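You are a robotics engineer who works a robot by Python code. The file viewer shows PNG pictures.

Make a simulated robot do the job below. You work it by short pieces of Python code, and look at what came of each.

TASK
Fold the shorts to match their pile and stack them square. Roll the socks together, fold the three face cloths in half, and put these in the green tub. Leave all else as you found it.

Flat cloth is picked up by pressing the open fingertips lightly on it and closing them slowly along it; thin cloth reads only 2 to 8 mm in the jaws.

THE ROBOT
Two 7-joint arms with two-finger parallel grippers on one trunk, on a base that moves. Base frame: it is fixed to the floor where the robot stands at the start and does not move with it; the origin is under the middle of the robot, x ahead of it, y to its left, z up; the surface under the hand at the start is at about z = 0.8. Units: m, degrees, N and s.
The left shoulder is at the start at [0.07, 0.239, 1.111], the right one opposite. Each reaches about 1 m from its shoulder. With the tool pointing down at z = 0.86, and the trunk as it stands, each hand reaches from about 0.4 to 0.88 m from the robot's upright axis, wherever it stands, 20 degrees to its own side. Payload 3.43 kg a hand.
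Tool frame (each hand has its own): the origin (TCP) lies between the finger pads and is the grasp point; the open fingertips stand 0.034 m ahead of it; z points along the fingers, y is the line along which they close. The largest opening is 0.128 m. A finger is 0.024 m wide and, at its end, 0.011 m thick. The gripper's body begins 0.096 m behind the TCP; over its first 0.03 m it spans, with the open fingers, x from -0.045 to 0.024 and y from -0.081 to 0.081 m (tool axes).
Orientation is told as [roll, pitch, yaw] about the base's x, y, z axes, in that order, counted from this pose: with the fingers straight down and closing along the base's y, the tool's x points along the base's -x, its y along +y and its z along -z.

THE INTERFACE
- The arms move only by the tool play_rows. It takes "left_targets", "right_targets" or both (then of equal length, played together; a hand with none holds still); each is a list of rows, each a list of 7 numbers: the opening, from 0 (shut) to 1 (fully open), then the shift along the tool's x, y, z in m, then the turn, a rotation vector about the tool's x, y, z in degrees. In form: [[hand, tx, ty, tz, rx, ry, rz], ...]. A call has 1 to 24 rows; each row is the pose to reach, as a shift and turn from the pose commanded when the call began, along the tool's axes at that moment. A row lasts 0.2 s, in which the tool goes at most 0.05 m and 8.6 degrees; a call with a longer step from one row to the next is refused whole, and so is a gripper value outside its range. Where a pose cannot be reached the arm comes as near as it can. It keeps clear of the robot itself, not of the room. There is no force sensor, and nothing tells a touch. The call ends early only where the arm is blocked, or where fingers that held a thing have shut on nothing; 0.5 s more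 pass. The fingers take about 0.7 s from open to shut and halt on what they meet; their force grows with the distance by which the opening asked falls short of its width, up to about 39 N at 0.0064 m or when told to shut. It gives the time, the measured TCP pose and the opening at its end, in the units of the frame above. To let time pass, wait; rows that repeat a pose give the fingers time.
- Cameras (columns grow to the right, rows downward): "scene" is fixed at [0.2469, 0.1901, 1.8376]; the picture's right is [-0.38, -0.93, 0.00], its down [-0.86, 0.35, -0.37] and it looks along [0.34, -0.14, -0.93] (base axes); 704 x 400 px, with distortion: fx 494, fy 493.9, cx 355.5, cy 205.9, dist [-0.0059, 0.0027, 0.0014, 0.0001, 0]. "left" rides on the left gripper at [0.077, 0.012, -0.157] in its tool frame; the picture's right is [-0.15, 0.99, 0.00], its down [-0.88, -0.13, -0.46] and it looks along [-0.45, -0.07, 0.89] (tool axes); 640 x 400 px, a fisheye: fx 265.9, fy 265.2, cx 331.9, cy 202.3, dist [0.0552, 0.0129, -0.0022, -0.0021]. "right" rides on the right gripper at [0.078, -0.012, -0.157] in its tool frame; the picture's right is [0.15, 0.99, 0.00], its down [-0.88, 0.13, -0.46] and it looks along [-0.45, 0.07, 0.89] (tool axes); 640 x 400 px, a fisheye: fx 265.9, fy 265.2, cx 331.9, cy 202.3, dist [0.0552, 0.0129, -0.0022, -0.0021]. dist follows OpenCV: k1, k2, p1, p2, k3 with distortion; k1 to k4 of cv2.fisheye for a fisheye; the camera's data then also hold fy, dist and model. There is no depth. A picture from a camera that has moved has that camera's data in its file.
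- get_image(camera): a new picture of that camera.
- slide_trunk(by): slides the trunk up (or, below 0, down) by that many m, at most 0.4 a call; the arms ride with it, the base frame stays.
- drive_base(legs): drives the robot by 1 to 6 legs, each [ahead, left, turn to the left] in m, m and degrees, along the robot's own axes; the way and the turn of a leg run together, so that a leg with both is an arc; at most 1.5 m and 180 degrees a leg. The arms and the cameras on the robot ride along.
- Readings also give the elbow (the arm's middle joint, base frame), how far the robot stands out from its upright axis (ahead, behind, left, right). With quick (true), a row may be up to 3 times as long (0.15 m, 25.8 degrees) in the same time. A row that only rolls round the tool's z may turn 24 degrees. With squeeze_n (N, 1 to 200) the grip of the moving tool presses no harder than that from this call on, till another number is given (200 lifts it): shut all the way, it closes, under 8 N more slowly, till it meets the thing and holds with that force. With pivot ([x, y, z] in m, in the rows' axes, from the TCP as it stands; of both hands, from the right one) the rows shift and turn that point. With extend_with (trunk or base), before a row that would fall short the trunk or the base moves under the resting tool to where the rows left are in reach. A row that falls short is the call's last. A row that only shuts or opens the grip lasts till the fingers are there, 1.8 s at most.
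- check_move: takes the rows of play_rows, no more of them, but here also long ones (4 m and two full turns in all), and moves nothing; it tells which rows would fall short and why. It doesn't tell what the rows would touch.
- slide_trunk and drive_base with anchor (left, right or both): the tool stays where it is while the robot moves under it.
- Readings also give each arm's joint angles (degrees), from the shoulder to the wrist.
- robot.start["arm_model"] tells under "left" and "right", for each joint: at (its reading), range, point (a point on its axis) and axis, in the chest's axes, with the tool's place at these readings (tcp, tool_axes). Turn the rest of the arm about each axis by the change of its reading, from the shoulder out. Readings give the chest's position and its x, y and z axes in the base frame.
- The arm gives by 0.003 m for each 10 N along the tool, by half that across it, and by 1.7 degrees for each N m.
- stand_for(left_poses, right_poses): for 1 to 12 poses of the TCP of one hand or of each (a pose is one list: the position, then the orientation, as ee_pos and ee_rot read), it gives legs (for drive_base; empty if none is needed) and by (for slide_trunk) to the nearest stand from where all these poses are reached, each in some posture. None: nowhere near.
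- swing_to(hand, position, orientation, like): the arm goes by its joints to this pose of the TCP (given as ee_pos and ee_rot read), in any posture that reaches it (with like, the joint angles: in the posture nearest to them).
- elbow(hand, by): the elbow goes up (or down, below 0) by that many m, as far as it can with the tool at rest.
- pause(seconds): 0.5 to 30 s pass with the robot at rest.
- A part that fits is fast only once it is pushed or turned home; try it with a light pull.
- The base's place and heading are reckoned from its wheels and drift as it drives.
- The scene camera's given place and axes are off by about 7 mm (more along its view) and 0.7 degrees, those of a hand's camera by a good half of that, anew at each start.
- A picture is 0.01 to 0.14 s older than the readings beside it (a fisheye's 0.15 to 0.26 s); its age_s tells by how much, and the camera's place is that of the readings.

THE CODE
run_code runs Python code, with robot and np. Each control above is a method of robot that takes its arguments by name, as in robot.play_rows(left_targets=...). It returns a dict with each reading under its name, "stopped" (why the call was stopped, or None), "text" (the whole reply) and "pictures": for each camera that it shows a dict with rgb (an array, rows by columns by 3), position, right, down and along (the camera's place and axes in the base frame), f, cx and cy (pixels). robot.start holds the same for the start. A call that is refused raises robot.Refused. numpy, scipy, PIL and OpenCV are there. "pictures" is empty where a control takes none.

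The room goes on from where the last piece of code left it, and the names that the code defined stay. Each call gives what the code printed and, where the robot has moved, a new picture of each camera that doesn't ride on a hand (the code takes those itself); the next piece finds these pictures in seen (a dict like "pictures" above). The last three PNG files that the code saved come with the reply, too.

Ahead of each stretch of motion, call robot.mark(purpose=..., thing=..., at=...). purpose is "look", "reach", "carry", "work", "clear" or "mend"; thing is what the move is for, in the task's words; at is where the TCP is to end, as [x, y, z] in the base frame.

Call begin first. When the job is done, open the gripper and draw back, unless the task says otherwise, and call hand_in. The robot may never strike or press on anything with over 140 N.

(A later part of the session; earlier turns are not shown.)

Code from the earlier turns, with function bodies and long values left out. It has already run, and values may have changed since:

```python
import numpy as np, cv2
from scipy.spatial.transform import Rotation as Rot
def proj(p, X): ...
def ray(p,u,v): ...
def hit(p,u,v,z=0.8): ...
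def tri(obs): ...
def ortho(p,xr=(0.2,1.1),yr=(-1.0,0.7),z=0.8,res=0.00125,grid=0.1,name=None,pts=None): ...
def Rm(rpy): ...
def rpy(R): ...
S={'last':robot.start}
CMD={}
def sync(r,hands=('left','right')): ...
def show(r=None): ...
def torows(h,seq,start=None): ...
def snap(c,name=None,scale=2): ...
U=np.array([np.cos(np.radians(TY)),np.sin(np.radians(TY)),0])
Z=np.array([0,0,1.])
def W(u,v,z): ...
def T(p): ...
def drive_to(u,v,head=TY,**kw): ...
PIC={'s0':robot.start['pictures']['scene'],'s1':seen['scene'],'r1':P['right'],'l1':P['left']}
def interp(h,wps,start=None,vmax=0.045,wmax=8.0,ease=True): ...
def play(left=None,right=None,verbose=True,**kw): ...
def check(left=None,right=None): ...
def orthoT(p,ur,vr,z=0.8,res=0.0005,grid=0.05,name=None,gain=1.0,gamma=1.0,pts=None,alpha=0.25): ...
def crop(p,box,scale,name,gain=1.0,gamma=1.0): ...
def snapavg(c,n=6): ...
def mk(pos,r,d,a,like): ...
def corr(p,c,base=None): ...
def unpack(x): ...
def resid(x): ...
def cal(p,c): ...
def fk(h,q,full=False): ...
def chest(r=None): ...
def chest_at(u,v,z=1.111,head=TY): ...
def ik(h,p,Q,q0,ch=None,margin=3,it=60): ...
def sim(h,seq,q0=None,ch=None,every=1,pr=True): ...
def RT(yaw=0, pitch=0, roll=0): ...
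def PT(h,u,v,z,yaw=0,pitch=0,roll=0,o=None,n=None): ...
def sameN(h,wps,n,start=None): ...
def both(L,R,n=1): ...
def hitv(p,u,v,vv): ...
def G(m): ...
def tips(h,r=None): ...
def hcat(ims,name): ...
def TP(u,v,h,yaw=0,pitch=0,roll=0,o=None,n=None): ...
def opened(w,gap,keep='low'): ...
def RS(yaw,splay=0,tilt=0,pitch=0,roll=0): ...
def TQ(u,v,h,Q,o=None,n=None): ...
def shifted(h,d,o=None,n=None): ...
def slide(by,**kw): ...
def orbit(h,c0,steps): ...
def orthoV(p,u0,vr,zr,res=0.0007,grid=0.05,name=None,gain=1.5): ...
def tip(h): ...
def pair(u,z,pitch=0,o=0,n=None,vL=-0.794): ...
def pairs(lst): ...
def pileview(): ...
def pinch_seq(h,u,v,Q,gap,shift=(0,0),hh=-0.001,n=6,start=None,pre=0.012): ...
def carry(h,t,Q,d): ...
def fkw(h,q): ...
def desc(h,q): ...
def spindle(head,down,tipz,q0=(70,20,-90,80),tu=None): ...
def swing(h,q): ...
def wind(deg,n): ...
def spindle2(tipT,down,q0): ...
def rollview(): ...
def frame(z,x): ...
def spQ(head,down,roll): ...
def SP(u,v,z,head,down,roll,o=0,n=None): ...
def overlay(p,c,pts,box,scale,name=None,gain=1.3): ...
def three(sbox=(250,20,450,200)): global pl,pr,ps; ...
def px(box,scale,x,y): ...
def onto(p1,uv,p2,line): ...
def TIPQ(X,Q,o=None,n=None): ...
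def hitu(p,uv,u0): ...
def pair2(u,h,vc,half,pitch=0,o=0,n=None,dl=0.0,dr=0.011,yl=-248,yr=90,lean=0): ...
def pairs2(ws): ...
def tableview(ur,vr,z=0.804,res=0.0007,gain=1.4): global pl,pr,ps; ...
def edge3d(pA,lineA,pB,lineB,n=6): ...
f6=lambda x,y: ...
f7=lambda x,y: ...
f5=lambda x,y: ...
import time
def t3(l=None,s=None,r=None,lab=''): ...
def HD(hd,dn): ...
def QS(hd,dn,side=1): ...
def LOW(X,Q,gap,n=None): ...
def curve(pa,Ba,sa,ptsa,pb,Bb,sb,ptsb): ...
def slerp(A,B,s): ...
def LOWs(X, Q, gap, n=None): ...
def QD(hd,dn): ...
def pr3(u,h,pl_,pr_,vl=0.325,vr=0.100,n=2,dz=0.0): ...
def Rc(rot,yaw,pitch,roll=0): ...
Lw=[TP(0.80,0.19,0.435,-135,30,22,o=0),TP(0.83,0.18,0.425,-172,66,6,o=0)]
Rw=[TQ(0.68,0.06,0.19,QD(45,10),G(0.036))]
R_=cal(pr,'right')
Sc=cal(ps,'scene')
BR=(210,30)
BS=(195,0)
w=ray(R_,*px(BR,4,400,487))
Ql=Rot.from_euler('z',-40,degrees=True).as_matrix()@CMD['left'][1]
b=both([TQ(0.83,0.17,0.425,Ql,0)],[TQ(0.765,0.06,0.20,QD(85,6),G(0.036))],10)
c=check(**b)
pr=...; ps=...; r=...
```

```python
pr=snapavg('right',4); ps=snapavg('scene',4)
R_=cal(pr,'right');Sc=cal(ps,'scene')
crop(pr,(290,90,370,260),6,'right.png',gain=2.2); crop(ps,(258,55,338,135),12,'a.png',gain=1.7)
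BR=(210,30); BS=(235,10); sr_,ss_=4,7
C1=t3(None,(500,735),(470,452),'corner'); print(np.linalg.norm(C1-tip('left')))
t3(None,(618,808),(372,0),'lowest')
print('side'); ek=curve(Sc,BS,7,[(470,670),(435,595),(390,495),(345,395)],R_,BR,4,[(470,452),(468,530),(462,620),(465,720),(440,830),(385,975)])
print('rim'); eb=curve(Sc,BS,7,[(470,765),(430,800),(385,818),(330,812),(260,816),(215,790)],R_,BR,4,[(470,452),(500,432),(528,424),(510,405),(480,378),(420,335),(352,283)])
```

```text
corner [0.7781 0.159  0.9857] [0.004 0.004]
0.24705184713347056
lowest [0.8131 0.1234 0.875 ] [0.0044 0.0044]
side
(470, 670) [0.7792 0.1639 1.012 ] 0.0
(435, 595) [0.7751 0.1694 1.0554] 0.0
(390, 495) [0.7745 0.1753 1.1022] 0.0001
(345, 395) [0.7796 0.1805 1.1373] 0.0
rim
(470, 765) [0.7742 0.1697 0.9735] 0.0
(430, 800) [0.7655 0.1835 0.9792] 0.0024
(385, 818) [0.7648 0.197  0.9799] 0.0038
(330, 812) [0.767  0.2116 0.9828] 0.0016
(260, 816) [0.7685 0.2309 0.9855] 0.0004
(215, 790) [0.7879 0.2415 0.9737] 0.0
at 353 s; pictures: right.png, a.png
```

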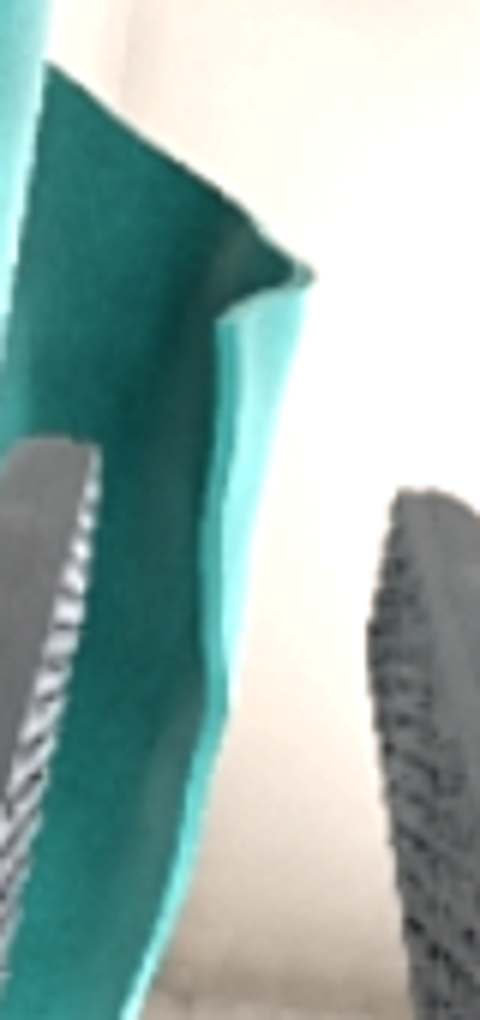

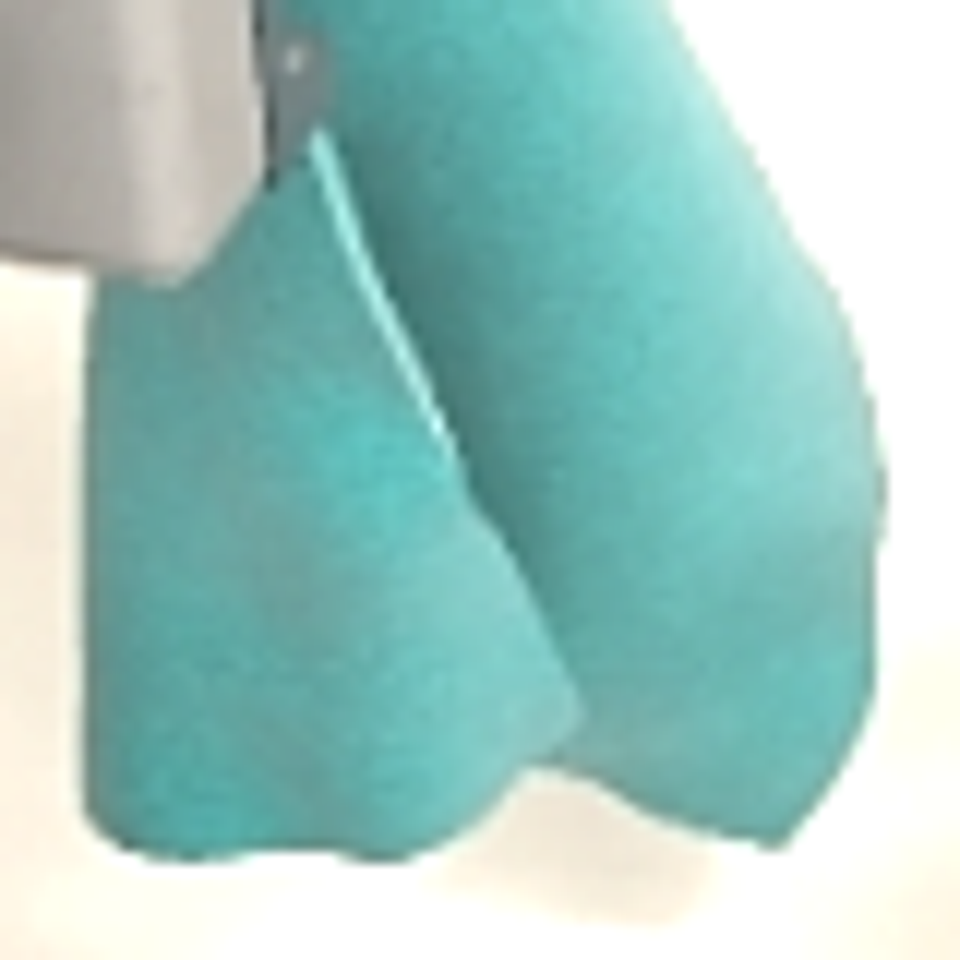

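```python
p_,Q_,o_=CMD['right']
def rollseq(h,ang,step=22.5,o=None):
    p,Q,o0=CMD[h]; n=int(np.ceil(abs(ang)/step))
    return [(p,Q@Rot.from_euler('z',ang*i/n,degrees=True).as_matrix(),o0 if o is None else o) for i in range(1,n+1)]
for sg in(1,-1):
    s=rollseq('right',sg*160); q,w=sim('right',s,pr=False); print(sg,q.round(0),w)
sg=min((1,-1),key=lambda g:sim('right',rollseq('right',g*160),pr=False)[1][1])
es=np.array(W(*(T(ek[1])-np.array([0.778,0.159,0.984]))));es/=np.linalg.norm(es)
Qg=frame(HD(106,6),es); d=Qg[:,2]
Cn=W(0.778,0.159,0.983); tgt=Cn+0.017*es+0.030*HD(116,6)
s=rollseq('right',sg*160)
s+=interp('right',[TIPQ(tgt-0.075*d,Qg,G(0.030),5),TIPQ(tgt-0.04*d,Qg,G(0.030),2),TIPQ(tgt,Qg,G(0.030),3)],start=s[-1])
q,w=sim('right',s,every=4)
c=check(right=s)
if 'every row' in c['text']:
    robot.mark(purpose='mend',thing='teal face cloth',at=[float(x) for x in s[-1][0]])
    r=play(right=s)
    pr=snapavg('right',3); ps=snapavg('scene',3)
    crop(pr,(220,80,460,280),5,'right.png',gain=1.8); overlay(ps,'scene',tips('right'),(245,40,375,150),8,'a.png',gain=1.6)
```

```text
1 [ 102.   31. -144.  100.   64.   51.  169.] (np.float64(0.04204372582887135), np.float64(11.736196191300959))
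-1 [ 34.  33. -36.  99. -65.  53. -43.] (np.float64(4.880958247318871e-16), np.float64(2.41985226934867e-14))
right 0 [0.762 0.026 1.006] [ 49.  43. -64.  99. -40.  37.  79.] err 0.0 0.0 elb [ 0.5  -0.44  1.04]
right 4 [0.762 0.026 1.006] [ 39.  38. -46.  99. -57.  46.  12.] err 0.0 0.0 elb [ 0.48 -0.41  0.99]
right 8 [0.768 0.038 1.006] [ 36.  30. -37.  94. -63.  58. -50.] err 0.0 0.0 elb [ 0.48 -0.37  0.95]
right 12 [0.794 0.084 1.008] [ 49.  21. -45.  73. -54.  76. -78.] err 0.0 0.0 elb [ 0.56 -0.3   1.  ]
right 16 [0.777 0.143 1.002] [ 50.  19. -52.  75. -53.  67. -78.] err 0.0 0.0 elb [ 0.57 -0.28  1.  ]
right 17 [0.774 0.156 1.   ] [ 51.  18. -53.  75. -53.  66. -78.] err 0.0 0.0 elb [ 0.57 -0.28  1.  ]
right hand would fall short: row 13, 14, 15, 16, 17, 18 (row 13: joint 3, 7 at its end (1 is at the shoulder); short by 0.002 m and 50.0 degrees; another posture of the arm reaches the last pose; with extend_with the robot looks for a place from which the rows are in reach)
at 353 s; pictures: scene
```

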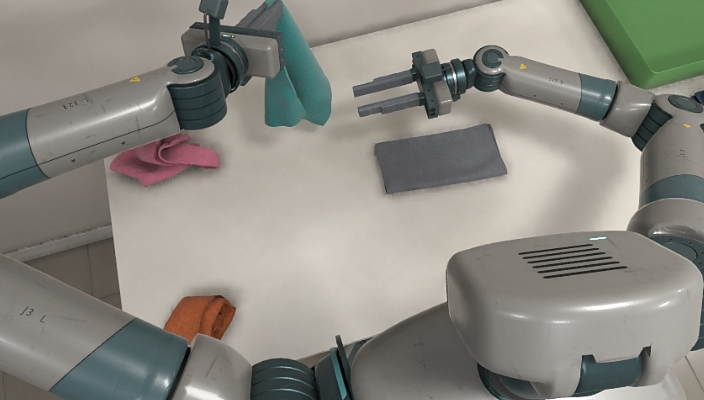

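```python
robot.mark(purpose='mend',thing='teal face cloth',at=[float(x) for x in s[-1][0]])
s1=rollseq('right',-168,step=23.9); c=check(right=s1)
if 'every row' in c['text']:
    r=play(right=s1)
    s=interp('right',[TIPQ(tgt-0.075*d,Qg,G(0.030),4),TIPQ(tgt-0.04*d,Qg,G(0.030),2),TIPQ(tgt,Qg,G(0.030),3)])
    c=check(right=s)
    if 'every row' in c['text'] and not r['bad']:
        r=play(right=s)
    pr=snapavg('right',3); ps=snapavg('scene',3)
    crop(pr,(220,80,460,280),5,'right.png',gain=1.8); overlay(ps,'scene',tips('right'),(245,40,375,150),8,'a.png',gain=1.6)
```

```text
every row is in reach
t 355.5 stopped: None base [0.1714, 0.06, -5.1] chest z 1.2464
  left [0.8178, 0.1142, 1.2398] [11.9, 65.5, 154.5] open 0.0029 q [125.9, 48.4, -118.6, 130.2, 37.4, -39.3, -90.5] elb [0.551, 0.565, 1.413]
  right [0.7625, -0.0424, 1.0049] [-63.1, 76.8, -164.2] open 0.0367 q [32.9, 32.5, -34.8, 100.0, -66.4, 53.3, -50.8] elb [0.424, -0.423, 0.9499]
every row is in reach
t 358.5 stopped: None base [0.1714, 0.06, -5.1] chest z 1.2464
  left [0.8182, 0.1153, 1.2398] [12.0, 65.5, 154.6] open 0.0029 q [126.0, 48.5, -118.7, 130.3, 37.5, -39.2, -90.6] elb [0.551, 0.565, 1.413]
  right [0.7864, 0.0843, 0.9996] [0.2, 84.2, -79.3] open 0.0299 q [45.2, 13.8, -41.5, 76.5, -63.1, 72.2, -73.0] elb [0.528, -0.299, 0.968]
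at 359 s; pictures: scene, right.png, a.png
```

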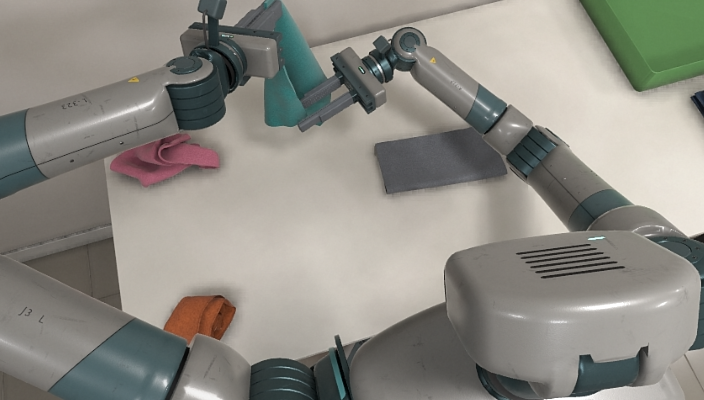

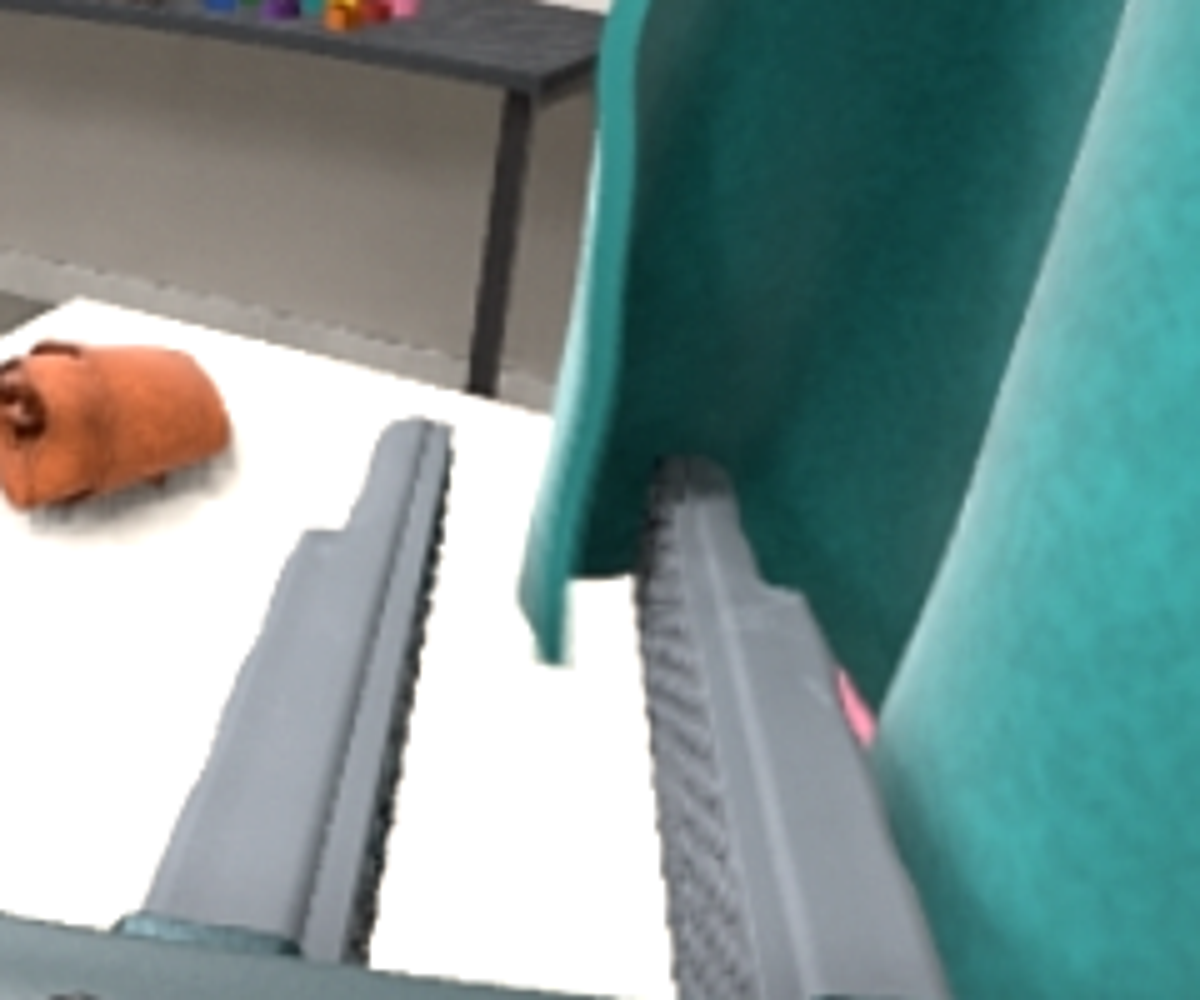

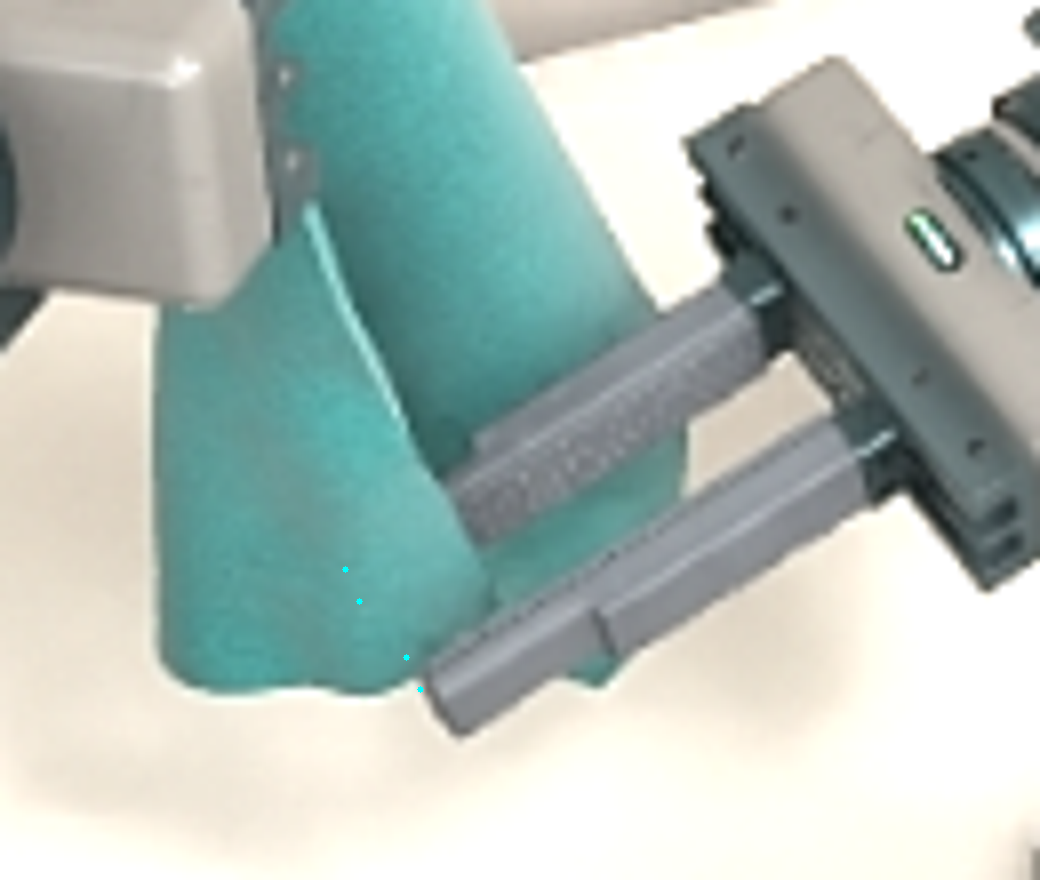

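```python
robot.mark(purpose='mend',thing='teal face cloth',at=[float(x) for x in TP(0.82,0.09,0.32,-90)[0]])
s=interp('right',[TIPQ(tgt+0.002*d-0.002*Qg[:,1]*0,Qg,0,4)]); s+=[s[-1]]
r=play(right=s)
if not r['bad'] and r['right_opening']>0.002:
    tl=T(tip('left')); tr=T(tip('right')); dv=tr-tl; r0=np.linalg.norm(dv); th0=np.arctan2(-dv[1],-dv[2]); print(dv,r0)
    Ql0=CMD['left'][1]; Qr0=CMD['right'][1]; Lw=[];Rw=[];N=20
    for i in range(1,N+1):
        x=i/N; x=0.7*x+0.3*(3*x*x-2*x**3)
        pl_=tl+(np.array([0.82,0.325,0.802+0.32])-tl)*x; th=th0+(np.pi/2-th0)*x; rr=r0+(0.236-r0)*x-0.012*np.sin(np.pi*x); du=dv[0]*(1-x); rp=np.sqrt(rr**2-du**2)
        pr_=pl_+np.array([du,-rp*np.sin(th),-rp*np.cos(th)])
        Lw.append(TIPQ(W(*pl_),slerp(Ql0,RT(-90,5),x),0,1)); Rw.append(TIPQ(W(*pr_),slerp(Qr0,RT(-90,5),x),0,1))
    sl=interp('left',Lw); sr=interp('right',Rw); print(len(sl),len(sr))
    sim('left',sl,every=6); sim('right',sr,every=5)
    c=check(left=sl,right=sr)
    if 'every row' in c['text'] and len(sl)==len(sr):
        r=play(left=sl,right=sr); time.sleep(1.0)
    pl=snap('left'); pr=snap('right'); ps=snap('scene')
    crop(pl,(160,40,500,300),3,'left.png',gain=1.5); crop(pr,(160,0,500,300),3,'right.png',gain=1.6); crop(ps,(150,0,400,200),4,'a.png',gain=1.5)
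```

```text
t 360.3 stopped: None base [0.1714, 0.06, -5.1] chest z 1.2464
  left [0.8182, 0.1153, 1.2397] [12.0, 65.5, 154.6] open 0.0029 q [126.0, 48.5, -118.7, 130.3, 37.5, -39.2, -90.6] elb [0.551, 0.565, 1.413]
  right [0.7858, 0.0863, 0.9994] [-2.1, 84.1, -81.6] open 0.0032 q [45.3, 13.7, -41.6, 76.6, -63.2, 72.1, -72.7] elb [0.529, -0.298, 0.967]
[-0.06630889  0.02018064 -0.23053656] 0.2407306238336618
20 20
left 0 [0.803 0.192 1.238] [ 116.   50. -106.  130.   44.  -48.  -97.] err 0.0 0.0 elb [0.51 0.62 1.37]
left 6 [0.801 0.227 1.214] [107.  46. -89. 128.  58. -77. -76.] err 0.0 0.0 elb [0.55 0.59 1.34]
left 12 [0.807 0.272 1.186] [115.  42. -99. 114.  82. -83. -52.] err 0.0 0.0 elb [0.55 0.57 1.39]
left 18 [0.816 0.319 1.16 ] [ 114.   41. -104.   96.  102.  -87.  -40.] err 0.0 0.0 elb [0.56 0.57 1.38]
left 19 [0.817 0.325 1.156] [ 114.   41. -104.   94.  104.  -87.  -39.] err 0.0 0.0 elb [0.56 0.57 1.38]
right 0 [0.775 0.149 0.998] [ 47.  16. -45.  77. -63.  71. -72.] err 0.0 0.0 elb [ 0.56 -0.26  0.98]
right 5 [0.785 0.102 1.005] [ 59.  26. -59.  86. -70.  66. -57.] err 0.0 0.0 elb [ 0.59 -0.33  1.06]
right 10 [0.797 0.069 1.045] [ 79.  29. -74.  92. -78.  70. -37.] err 0.0 0.0 elb [ 0.62 -0.35  1.18]
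right 15 [0.809 0.069 1.108] [100.  21. -92.  88. -77.  78. -25.] err 0.0 0.0 elb [ 0.64 -0.29  1.32]
right 19 [0.817 0.089 1.156] [ 112.   10. -102.   80.  -72.   84.  -23.] err 0.0 0.0 elb [ 0.64 -0.21  1.4 ]
every row is in reach
t 365.4 stopped: None base [0.1714, 0.06, -5.1] chest z 1.2468
  left [0.8432, 0.2504, 1.1553] [4.8, -0.1, -95.1] open 0.0029 q [121.3, 39.2, -115.8, 94.6, 109.6, -80.5, -40.5] elb [0.596, 0.507, 1.417]
  right [0.8227, 0.0129, 1.1556] [5.1, -0.1, -95.4] open 0.0029 q [98.6, 10.5, -80.0, 81.2, -88.4, 100.9, -18.8] elb [0.636, -0.274, 1.317]
at 366 s; pictures: scene, left.png, right.png, a.png
```

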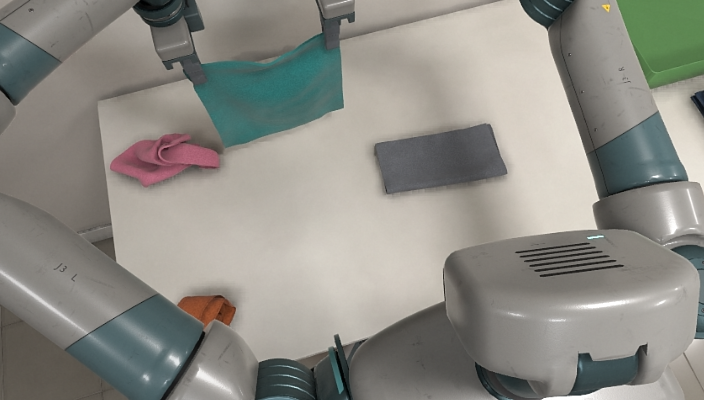

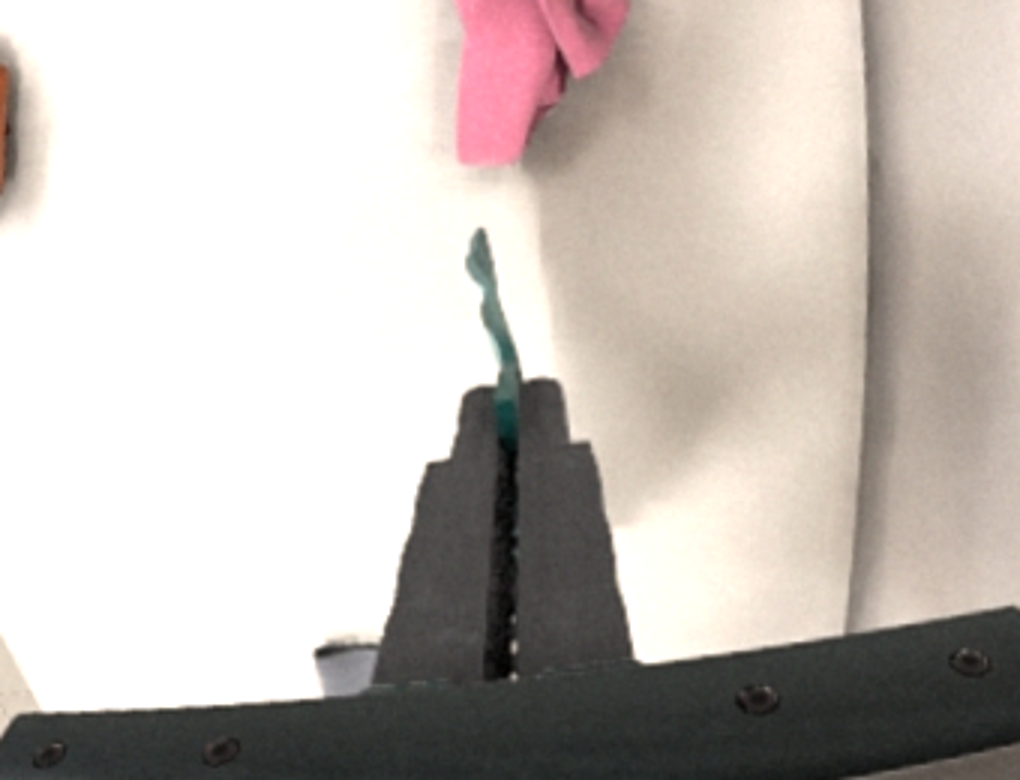

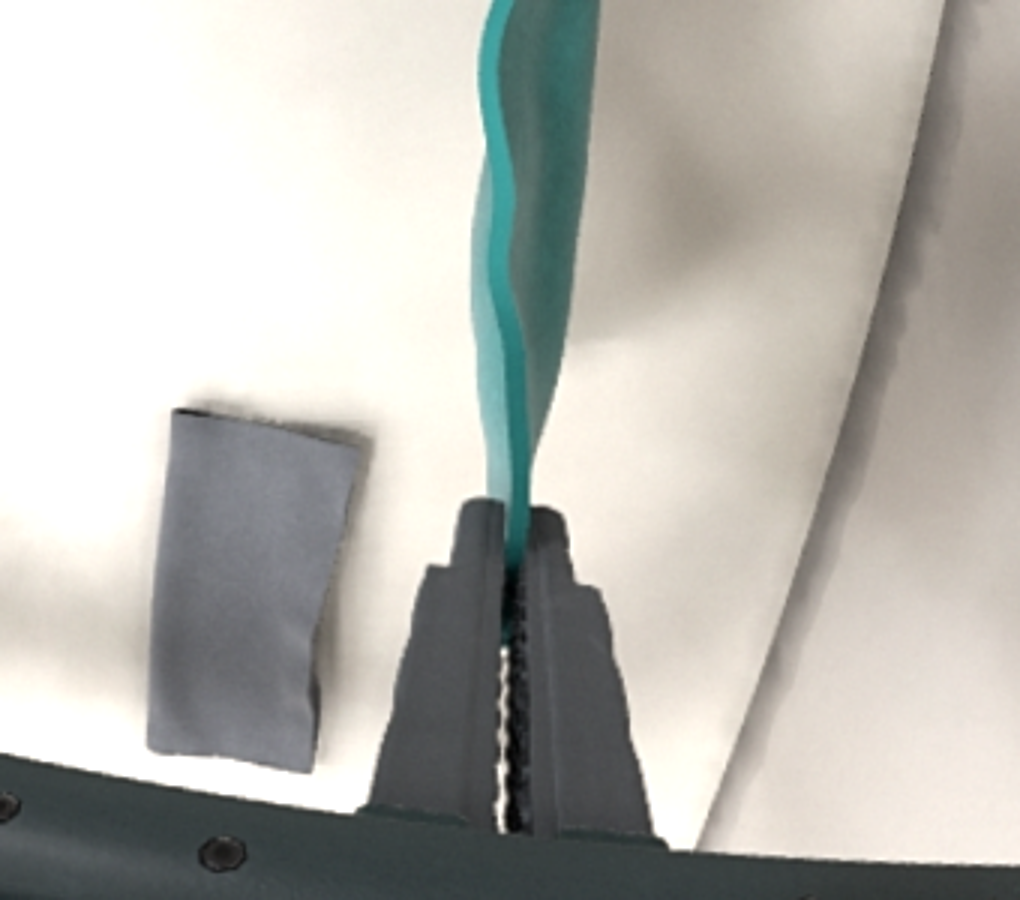

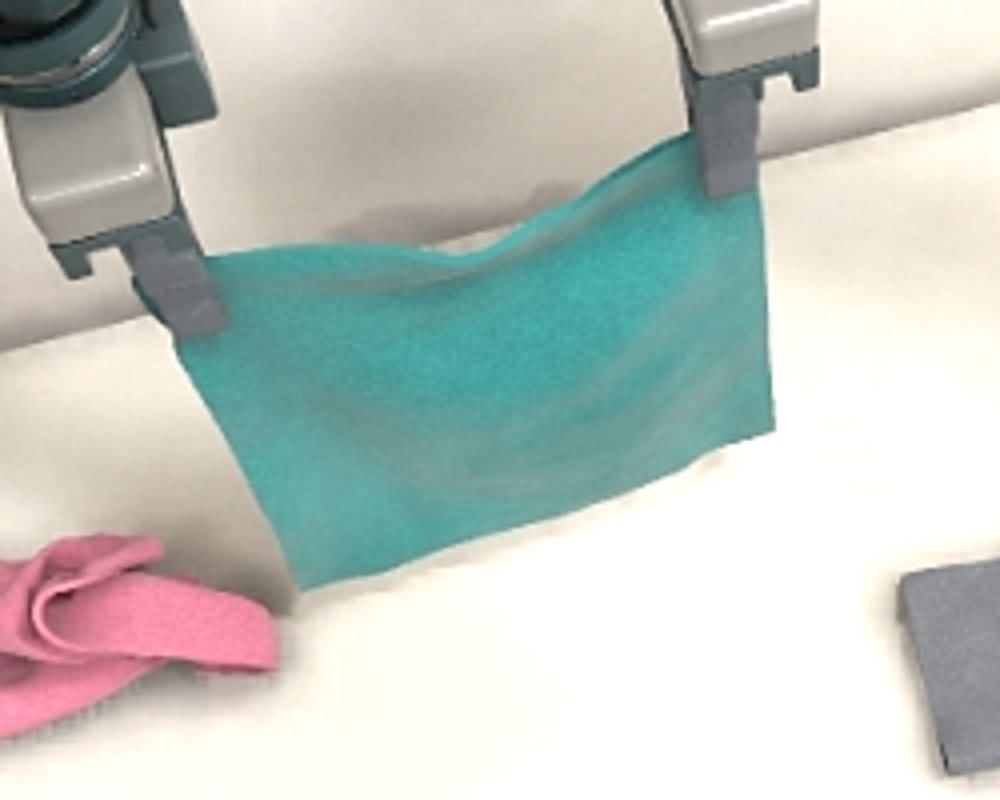

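```python
def pq(u,h,vc,pitch,n,half=0.122,dz=0.0): return TP(u,vc+half,h,-90,pitch,o=0,n=n),TP(u,vc-half,h+dz,-90,pitch,o=0,n=n)
ws=[pq(0.805,0.305,0.17,2,2),pq(0.785,0.285,0.09,0,3),pq(0.785,0.268,0.065,0,2),pq(0.805,0.243,0.06,-4,2),pq(0.84,0.218,0.06,-6,2),pq(0.885,0.185,0.06,-3,2),pq(0.935,0.14,0.06,4,3)]
b=pairs2(ws); sim('right',b['right'],every=5); sim('left',b['left'],every=5)
c=check(**b)
if 'every row' in c['text']:
    robot.mark(purpose='work',thing='teal face cloth',at=[float(x) for x in ws[-1][0][0]])
    r=play(**b); time.sleep(0.3)
    pl=snapavg('left',2); pr=snapavg('right',2); ps=snapavg('scene',4)
    Sc=cal(ps,'scene'); orthoT(Sc,(0.72,1.05),(-0.14,0.26),z=0.804,res=0.0004,gain=1.6,name='a.png'); hcat([pl['rgb'],pr['rgb']],'b.png')
```

```text
right 0 [0.81  0.069 1.148] [109.  13. -98.  83. -75.  88. -22.] err 0.0 0.0 elb [ 0.64 -0.23  1.38]
right 5 [ 0.785 -0.045  1.112] [ 110.   27. -104.   95.  -73.   84.  -25.] err 0.0 0.0 elb [ 0.61 -0.33  1.37]
right 10 [ 0.844 -0.062  1.054] [ 102.   23. -105.   78.  -72.   86.  -38.] err 0.0 0.0 elb [ 0.64 -0.31  1.33]
right 15 [ 0.933 -0.062  0.976] [  92.   18. -100.   64.  -88.   80.  -45.] err 0.0 0.0 elb [ 0.66 -0.27  1.25]
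left 0 [0.81  0.308 1.148] [ 115.   39. -107.   94.  106.  -86.  -37.] err 0.0 0.0 elb [0.57 0.56 1.39]
left 5 [0.785 0.2   1.112] [ 109.   29. -103.   96.  106.  -85.  -25.] err 0.0 0.0 elb [0.61 0.49 1.37]
left 10 [0.844 0.182 1.054] [ 101.   21. -103.   77.  107.  -87.  -36.] err 0.0 0.0 elb [0.65 0.44 1.32]
left 15 [0.933 0.182 0.976] [ 91.  17. -98.  63.  91. -81. -43.] err 0.0 0.0 elb [0.66 0.4  1.25]
every row is in reach
t 371.1 stopped: None base [0.1714, 0.06, -5.1] chest z 1.2464
  left [0.9462, 0.0971, 0.9751] [3.7, -0.1, -95.3] open 0.0029 q [99.8, 14.4, -116.9, 64.0, 107.1, -69.9, -44.7] elb [0.691, 0.327, 1.304]
  right [0.924, -0.147, 0.9757] [3.9, 0.1, -95.4] open 0.0029 q [86.7, 19.4, -88.6, 65.1, -95.9, 85.9, -44.2] elb [0.623, -0.338, 1.223]
at 371 s; pictures: scene, a.png, b.png
```

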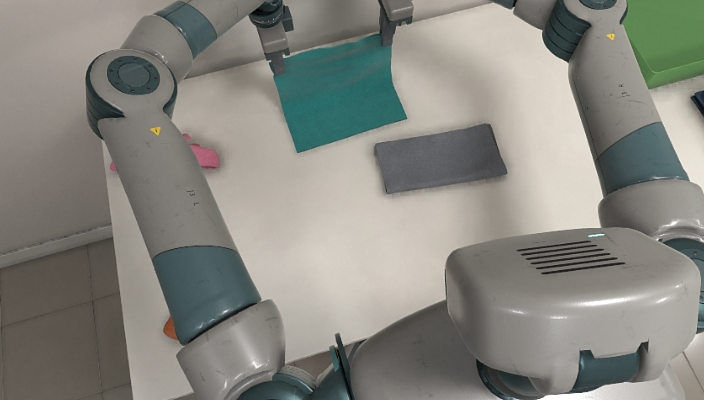

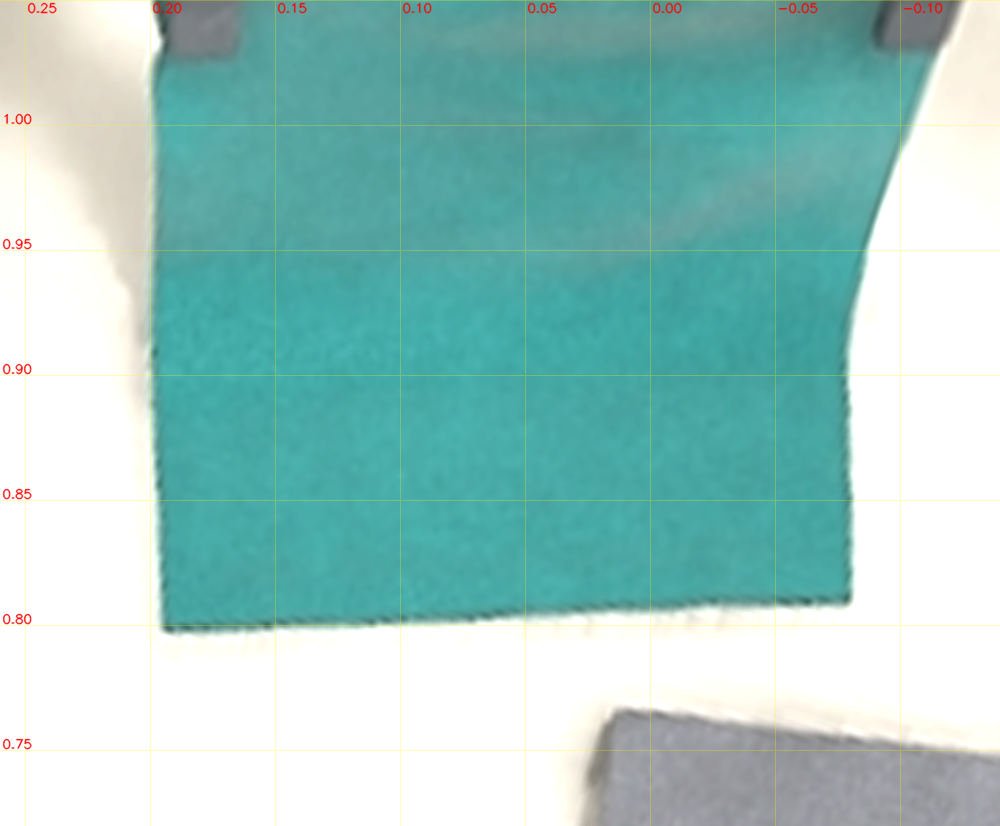

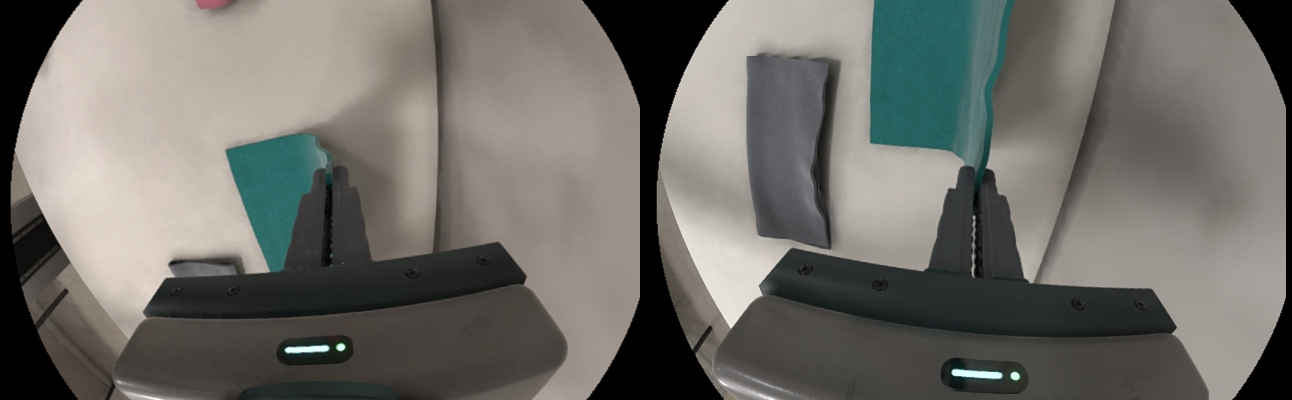

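```python
L=cal(pl,'left');R_=cal(pr,'right')
print(T(hit(L,226.5,150,0.804)).round(4),T(hit(R_,870.5-646,142.5,0.804)).round(4))
EL=np.array([0.797,0.195]); ER=np.array([0.809,-0.080]); rot=2.5
def fw(a,h,pitch,n,o=0):
    Q=Rc(rot,-90,pitch); av=np.array([np.cos(np.radians(rot)),np.sin(np.radians(rot))])
    l=EL+av*(0.032+a)+np.array([0,-0.015]); r_=ER+av*(0.028+a)+np.array([0,0.016])
    return TQ(l[0],l[1],h,Q,o,n),TQ(r_[0],r_[1],h,Q,o,n)
ws=[fw(0.085,0.118,13,2),fw(0.045,0.08,28,3),fw(0.012,0.04,42,3),fw(0.0,0.019,50,3)]
b=pairs2(ws); sim('right',b['right'],every=10); sim('left',b['left'],every=10)
c=check(**b)
if 'every row' in c['text']:
    robot.mark(purpose='work',thing='teal face cloth',at=[float(x) for x in ws[-1][0][0]])
    r=play(**b)
    pl=snapavg('left',3); pr=snapavg('right',3); ps=snapavg('scene',3)
    hcat([crop(pl,(220,70,440,270),3,None,gain=1.7),crop(pr,(220,70,440,270),3,None,gain=1.9)],'b.png')
    Sc=cal(ps,'scene'); orthoT(Sc,(0.72,1.02),(-0.14,0.26),z=0.808,res=0.0004,gain=1.6,name='a.png')
```

```text
[0.8007 0.1921 0.804 ] [ 0.8103 -0.082   0.804 ]
right 0 [ 0.923 -0.061  0.965] [ 87.  22. -93.  72. -98.  80. -40.] err 0.0 0.0 elb [ 0.65 -0.3   1.22]
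right 10 [ 0.811 -0.064  0.843] [  91.   23. -137.  115. -161.   69.   38.] err 0.0237 6.2 elb [ 0.64 -0.32  1.23]
left 0 [0.919 0.183 0.965] [  94.   20. -106.   73.   91.  -72.  -35.] err 0.0 0.0 elb [0.66 0.42 1.27]
left 10 [0.803 0.18  0.843] [ 60.  31. -95. 114.   8. -85.   5.] err 0.0 0.0 elb [0.57 0.5  1.05]
right hand would fall short: row 11 (row 11: joint 5 at its end (1 is at the shoulder); short by 0.008 m and 2.0 degrees; another posture of the arm reaches the last pose; with extend_with the robot looks for a place from which the rows are in reach)
at 371 s; pictures: scene
```

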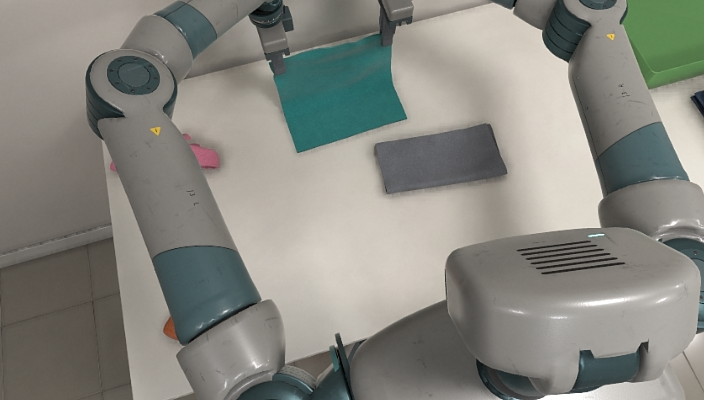

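```python
EL=np.array([0.799,0.1935]); ER=np.array([0.810,-0.081])
ws=[fw(0.085,0.118,11,2),fw(0.045,0.08,22,3),fw(0.012,0.04,33,3),fw(0.001,0.017,39,3)]
b=pairs2(ws)
c=check(**b)
if 'every row' in c['text']:
    robot.mark(purpose='work',thing='teal face cloth',at=[float(x) for x in ws[-1][0][0]])
    r=play(**b)
    pl=snapavg('left',3); pr=snapavg('right',3); ps=snapavg('scene',3)
    hcat([crop(pl,(220,70,440,270),3,None,gain=1.7),crop(pr,(220,70,440,270),3,None,gain=1.9)],'b.png')
    Sc=cal(ps,'scene'); orthoT(Sc,(0.72,1.02),(-0.14,0.26),z=0.808,res=0.0004,gain=1.6,name='a.png')
```

```text
every row is in reach
t 373.8 stopped: None base [0.1714, 0.06, -5.1] chest z 1.2469
  left [0.8235, 0.1049, 0.8453] [39.0, 0.0, -92.7] open 0.0029 q [89.1, 22.8, -125.9, 111.4, 31.7, -68.6, 26.5] elb [0.683, 0.392, 1.222]
  right [0.8094, -0.1385, 0.845] [38.9, 0.1, -93.0] open 0.0029 q [70.4, 34.8, -99.6, 111.7, -153.5, 72.8, -0.7] elb [0.546, -0.438, 1.118]
at 374 s; pictures: scene, b.png, a.png
```

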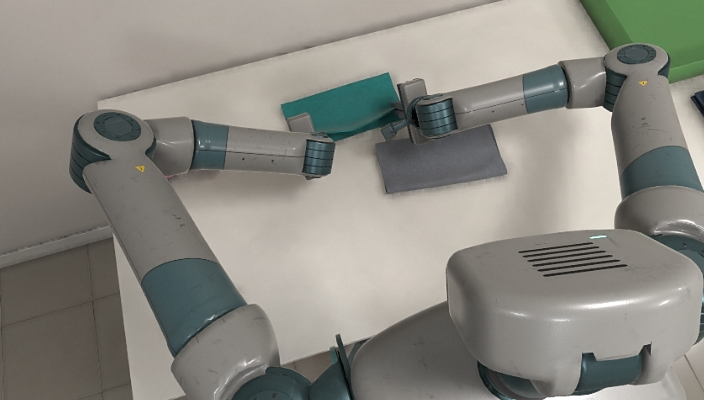

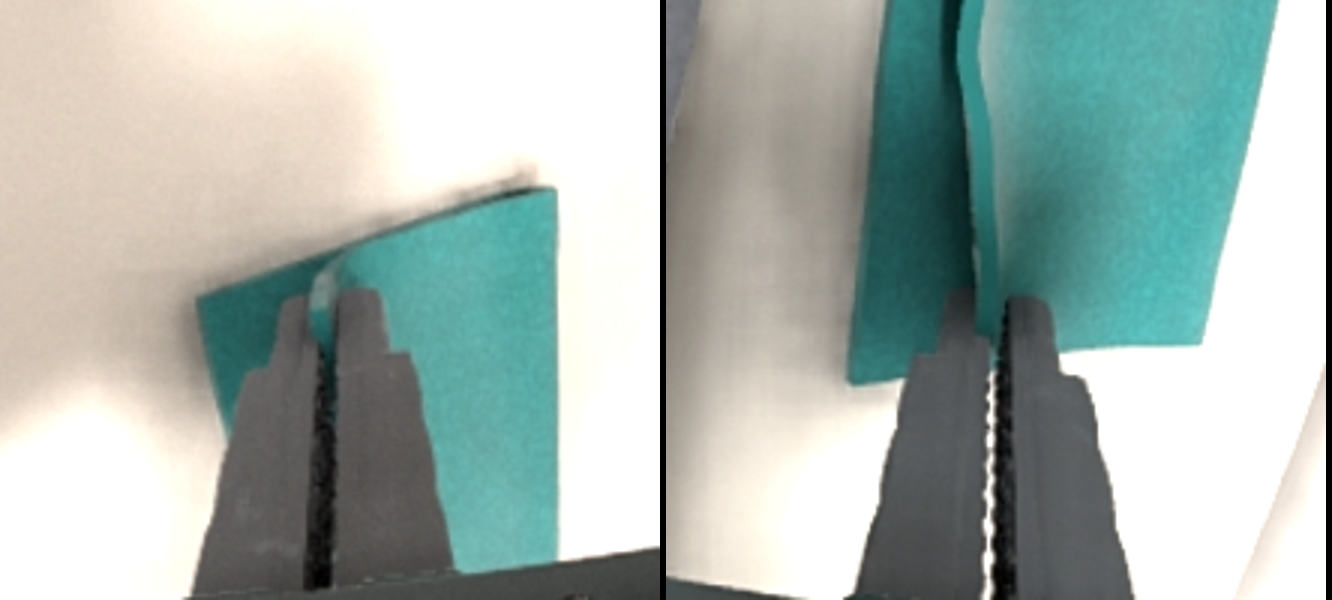

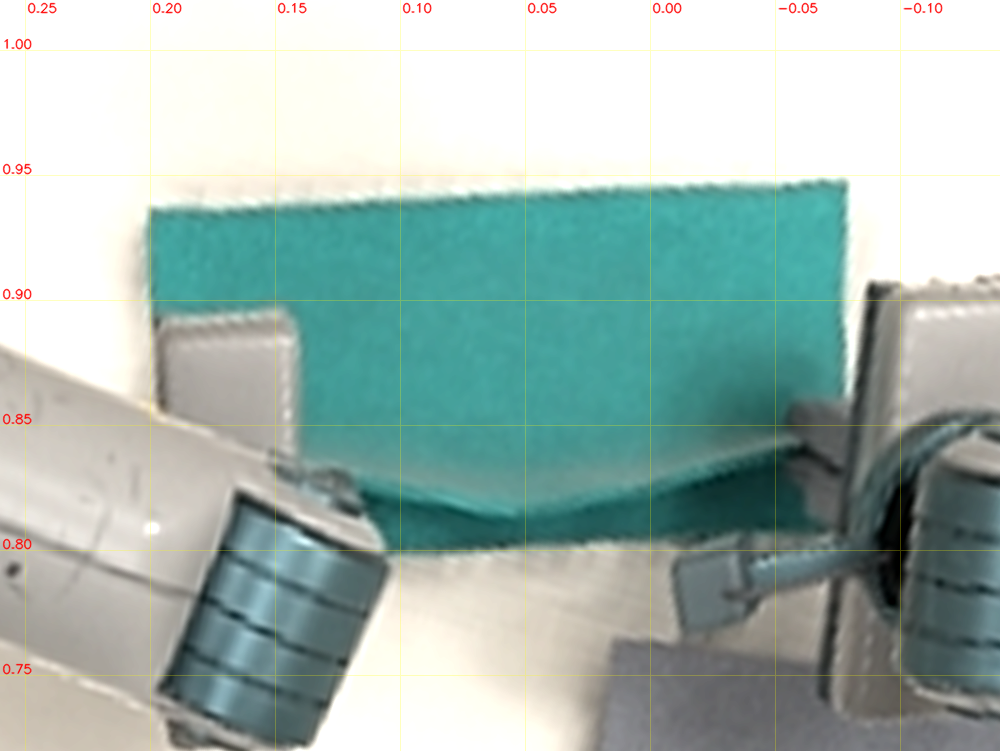

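```python
print(S['last']['time_s'], [ (T(tip(h)).round(3),CMD[h][2]) for h in CMD])
assert CMD['left'][2]==0 and CMD['right'][2]==0 and abs(T(tip('left'))[0]-0.832)<0.005
seqs={}
for h in('left','right'):
    w=opened(CMD[h],0.022); w1=(w[0],w[1],w[2],2)
    w2=(w[0]-0.022*U+0.001*Z,w[1],w[2],3); w3=(w[0]-0.045*U+0.006*Z,w[1],w[2],2); w4=(w[0]-0.06*U+0.04*Z,w[1],w[2],2)
    seqs[h]=interp(h,[w1,w2,w3,w4])
c=check(**seqs)
if 'every row' in c['text']:
    robot.mark(purpose='clear',thing='teal face cloth',at=[float(x) for x in seqs['left'][-1][0]])
    r=play(**seqs)
    pl=snapavg('left',3); pr=snapavg('right',3); ps=snapavg('scene',3)
    hcat([crop(pl,(220,50,460,270),3,None,gain=1.7),crop(pr,(220,50,460,270),3,None,gain=1.9)],'b.png')
    Sc=cal(ps,'scene'); orthoT(Sc,(0.72,1.02),(-0.14,0.26),z=0.808,res=0.0004,gain=1.6,name='a.png')
```

```text
373.8 [(array([0.832, 0.18 , 0.819]), 0.0), (array([ 0.839, -0.064,  0.819]), 0.0)]
every row is in reach
t 376.2 stopped: None base [0.1714, 0.06, -5.1] chest z 1.2467
  left [0.7714, 0.1097, 0.89] [38.8, 0.0, -92.7] open 0.022 q [92.6, 24.4, -124.5, 123.5, 33.6, -77.0, 30.1] elb [0.6811, 0.403, 1.247]
  right [0.756, -0.1334, 0.8903] [38.8, 0.1, -93.0] open 0.022 q [72.5, 37.2, -98.8, 124.2, -152.0, 82.2, 2.8] elb [0.54, -0.452, 1.134]
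at 376 s; pictures: scene, b.png, a.png
```

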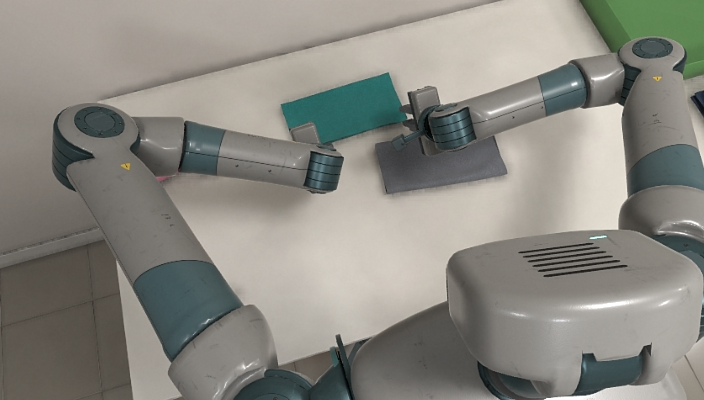

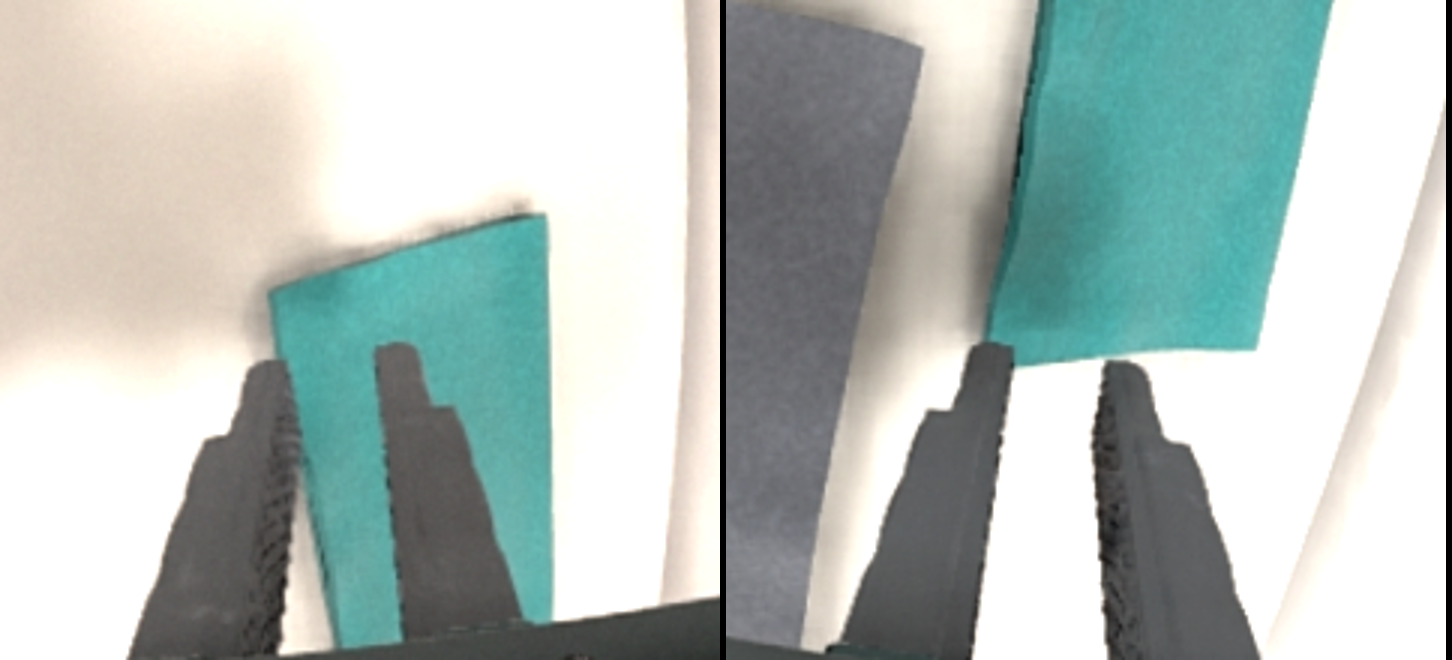

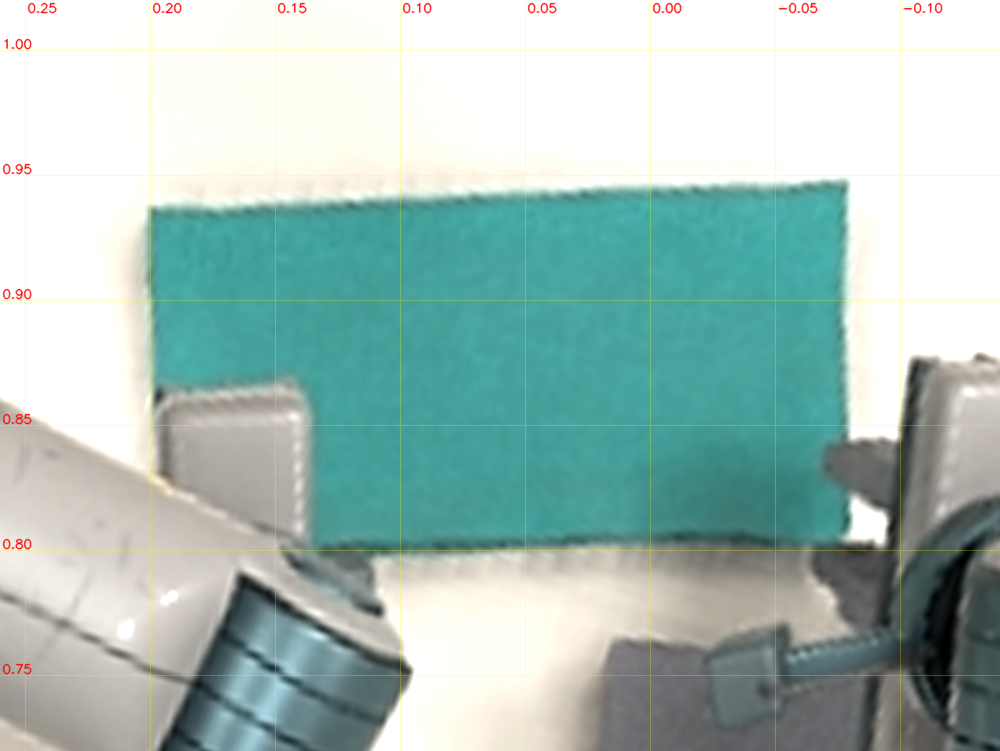

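```python
PC=W(0.87,0.49,0.825)
def around(p,c,X,half,size=560,gain=1.5,flip=False):
    q=cal(p,c); uv=proj(q,X); rng=np.linalg.norm(X-q['position']); hp=int(half/rng*q['f'])
    box=(max(0,int(uv[0])-hp),max(0,int(uv[1])-hp),int(uv[0])+hp,int(uv[1])+hp); sc=size/(2*hp)
    im=crop(p,box,sc,None,gain=gain); return im,box,sc
ims=[];BX={}
for k,c in(('s15','scene'),('r15','right'),('l10','left'),('r17','right'),('r11','right'),('l12','left')):
    try:
        im,box,sc=around(PIC[k],c,PC,0.14); BX[k]=(box,sc); ims.append(im); print(k,box,round(sc,2),T(PIC[k]['position']).round(2))
    except Exception as e: print(k,e)
hcat(ims[:3],'a.png'); hcat(ims[3:],'b.png'); print(list(PIC))
```

```text
s15 (107, 99, 219, 211) 5.0 [0.23 0.21 1.84]
r15 (92, 0, 212, 113) 4.67 [0.85 0.13 1.32]
l10 (429, 16, 551, 138) 4.59 [0.77 0.19 1.33]
r17 (353, 28, 463, 138) 5.09 [ 0.55 -0.09  0.95]
r11 (203, 103, 331, 231) 4.38 [ 0.84 -0.07  0.96]
l12 (255, 0, 497, 66) 2.31 [0.81 0.62 1.09]
['s0', 's1', 'r1', 'l1', 'r2', 'l0', 'r0', 'l3', 'r3', 's2', 'r4', 'l4', 'l5', 'r5', 'l6', 'r6', 'l7', 'l8', 'l10', 'r10', 's10', 'l11', 'r11', 's11', 'l12', 'r12', 's12', 'l13', 'r13', 's13', 'l14', 'r14', 's14', 'r15', 's15', 'l16', 'r16', 's16', 'l17', 'r17', 's17', 'r18', 's18']
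at 376 s; pictures: a.png, b.png
```

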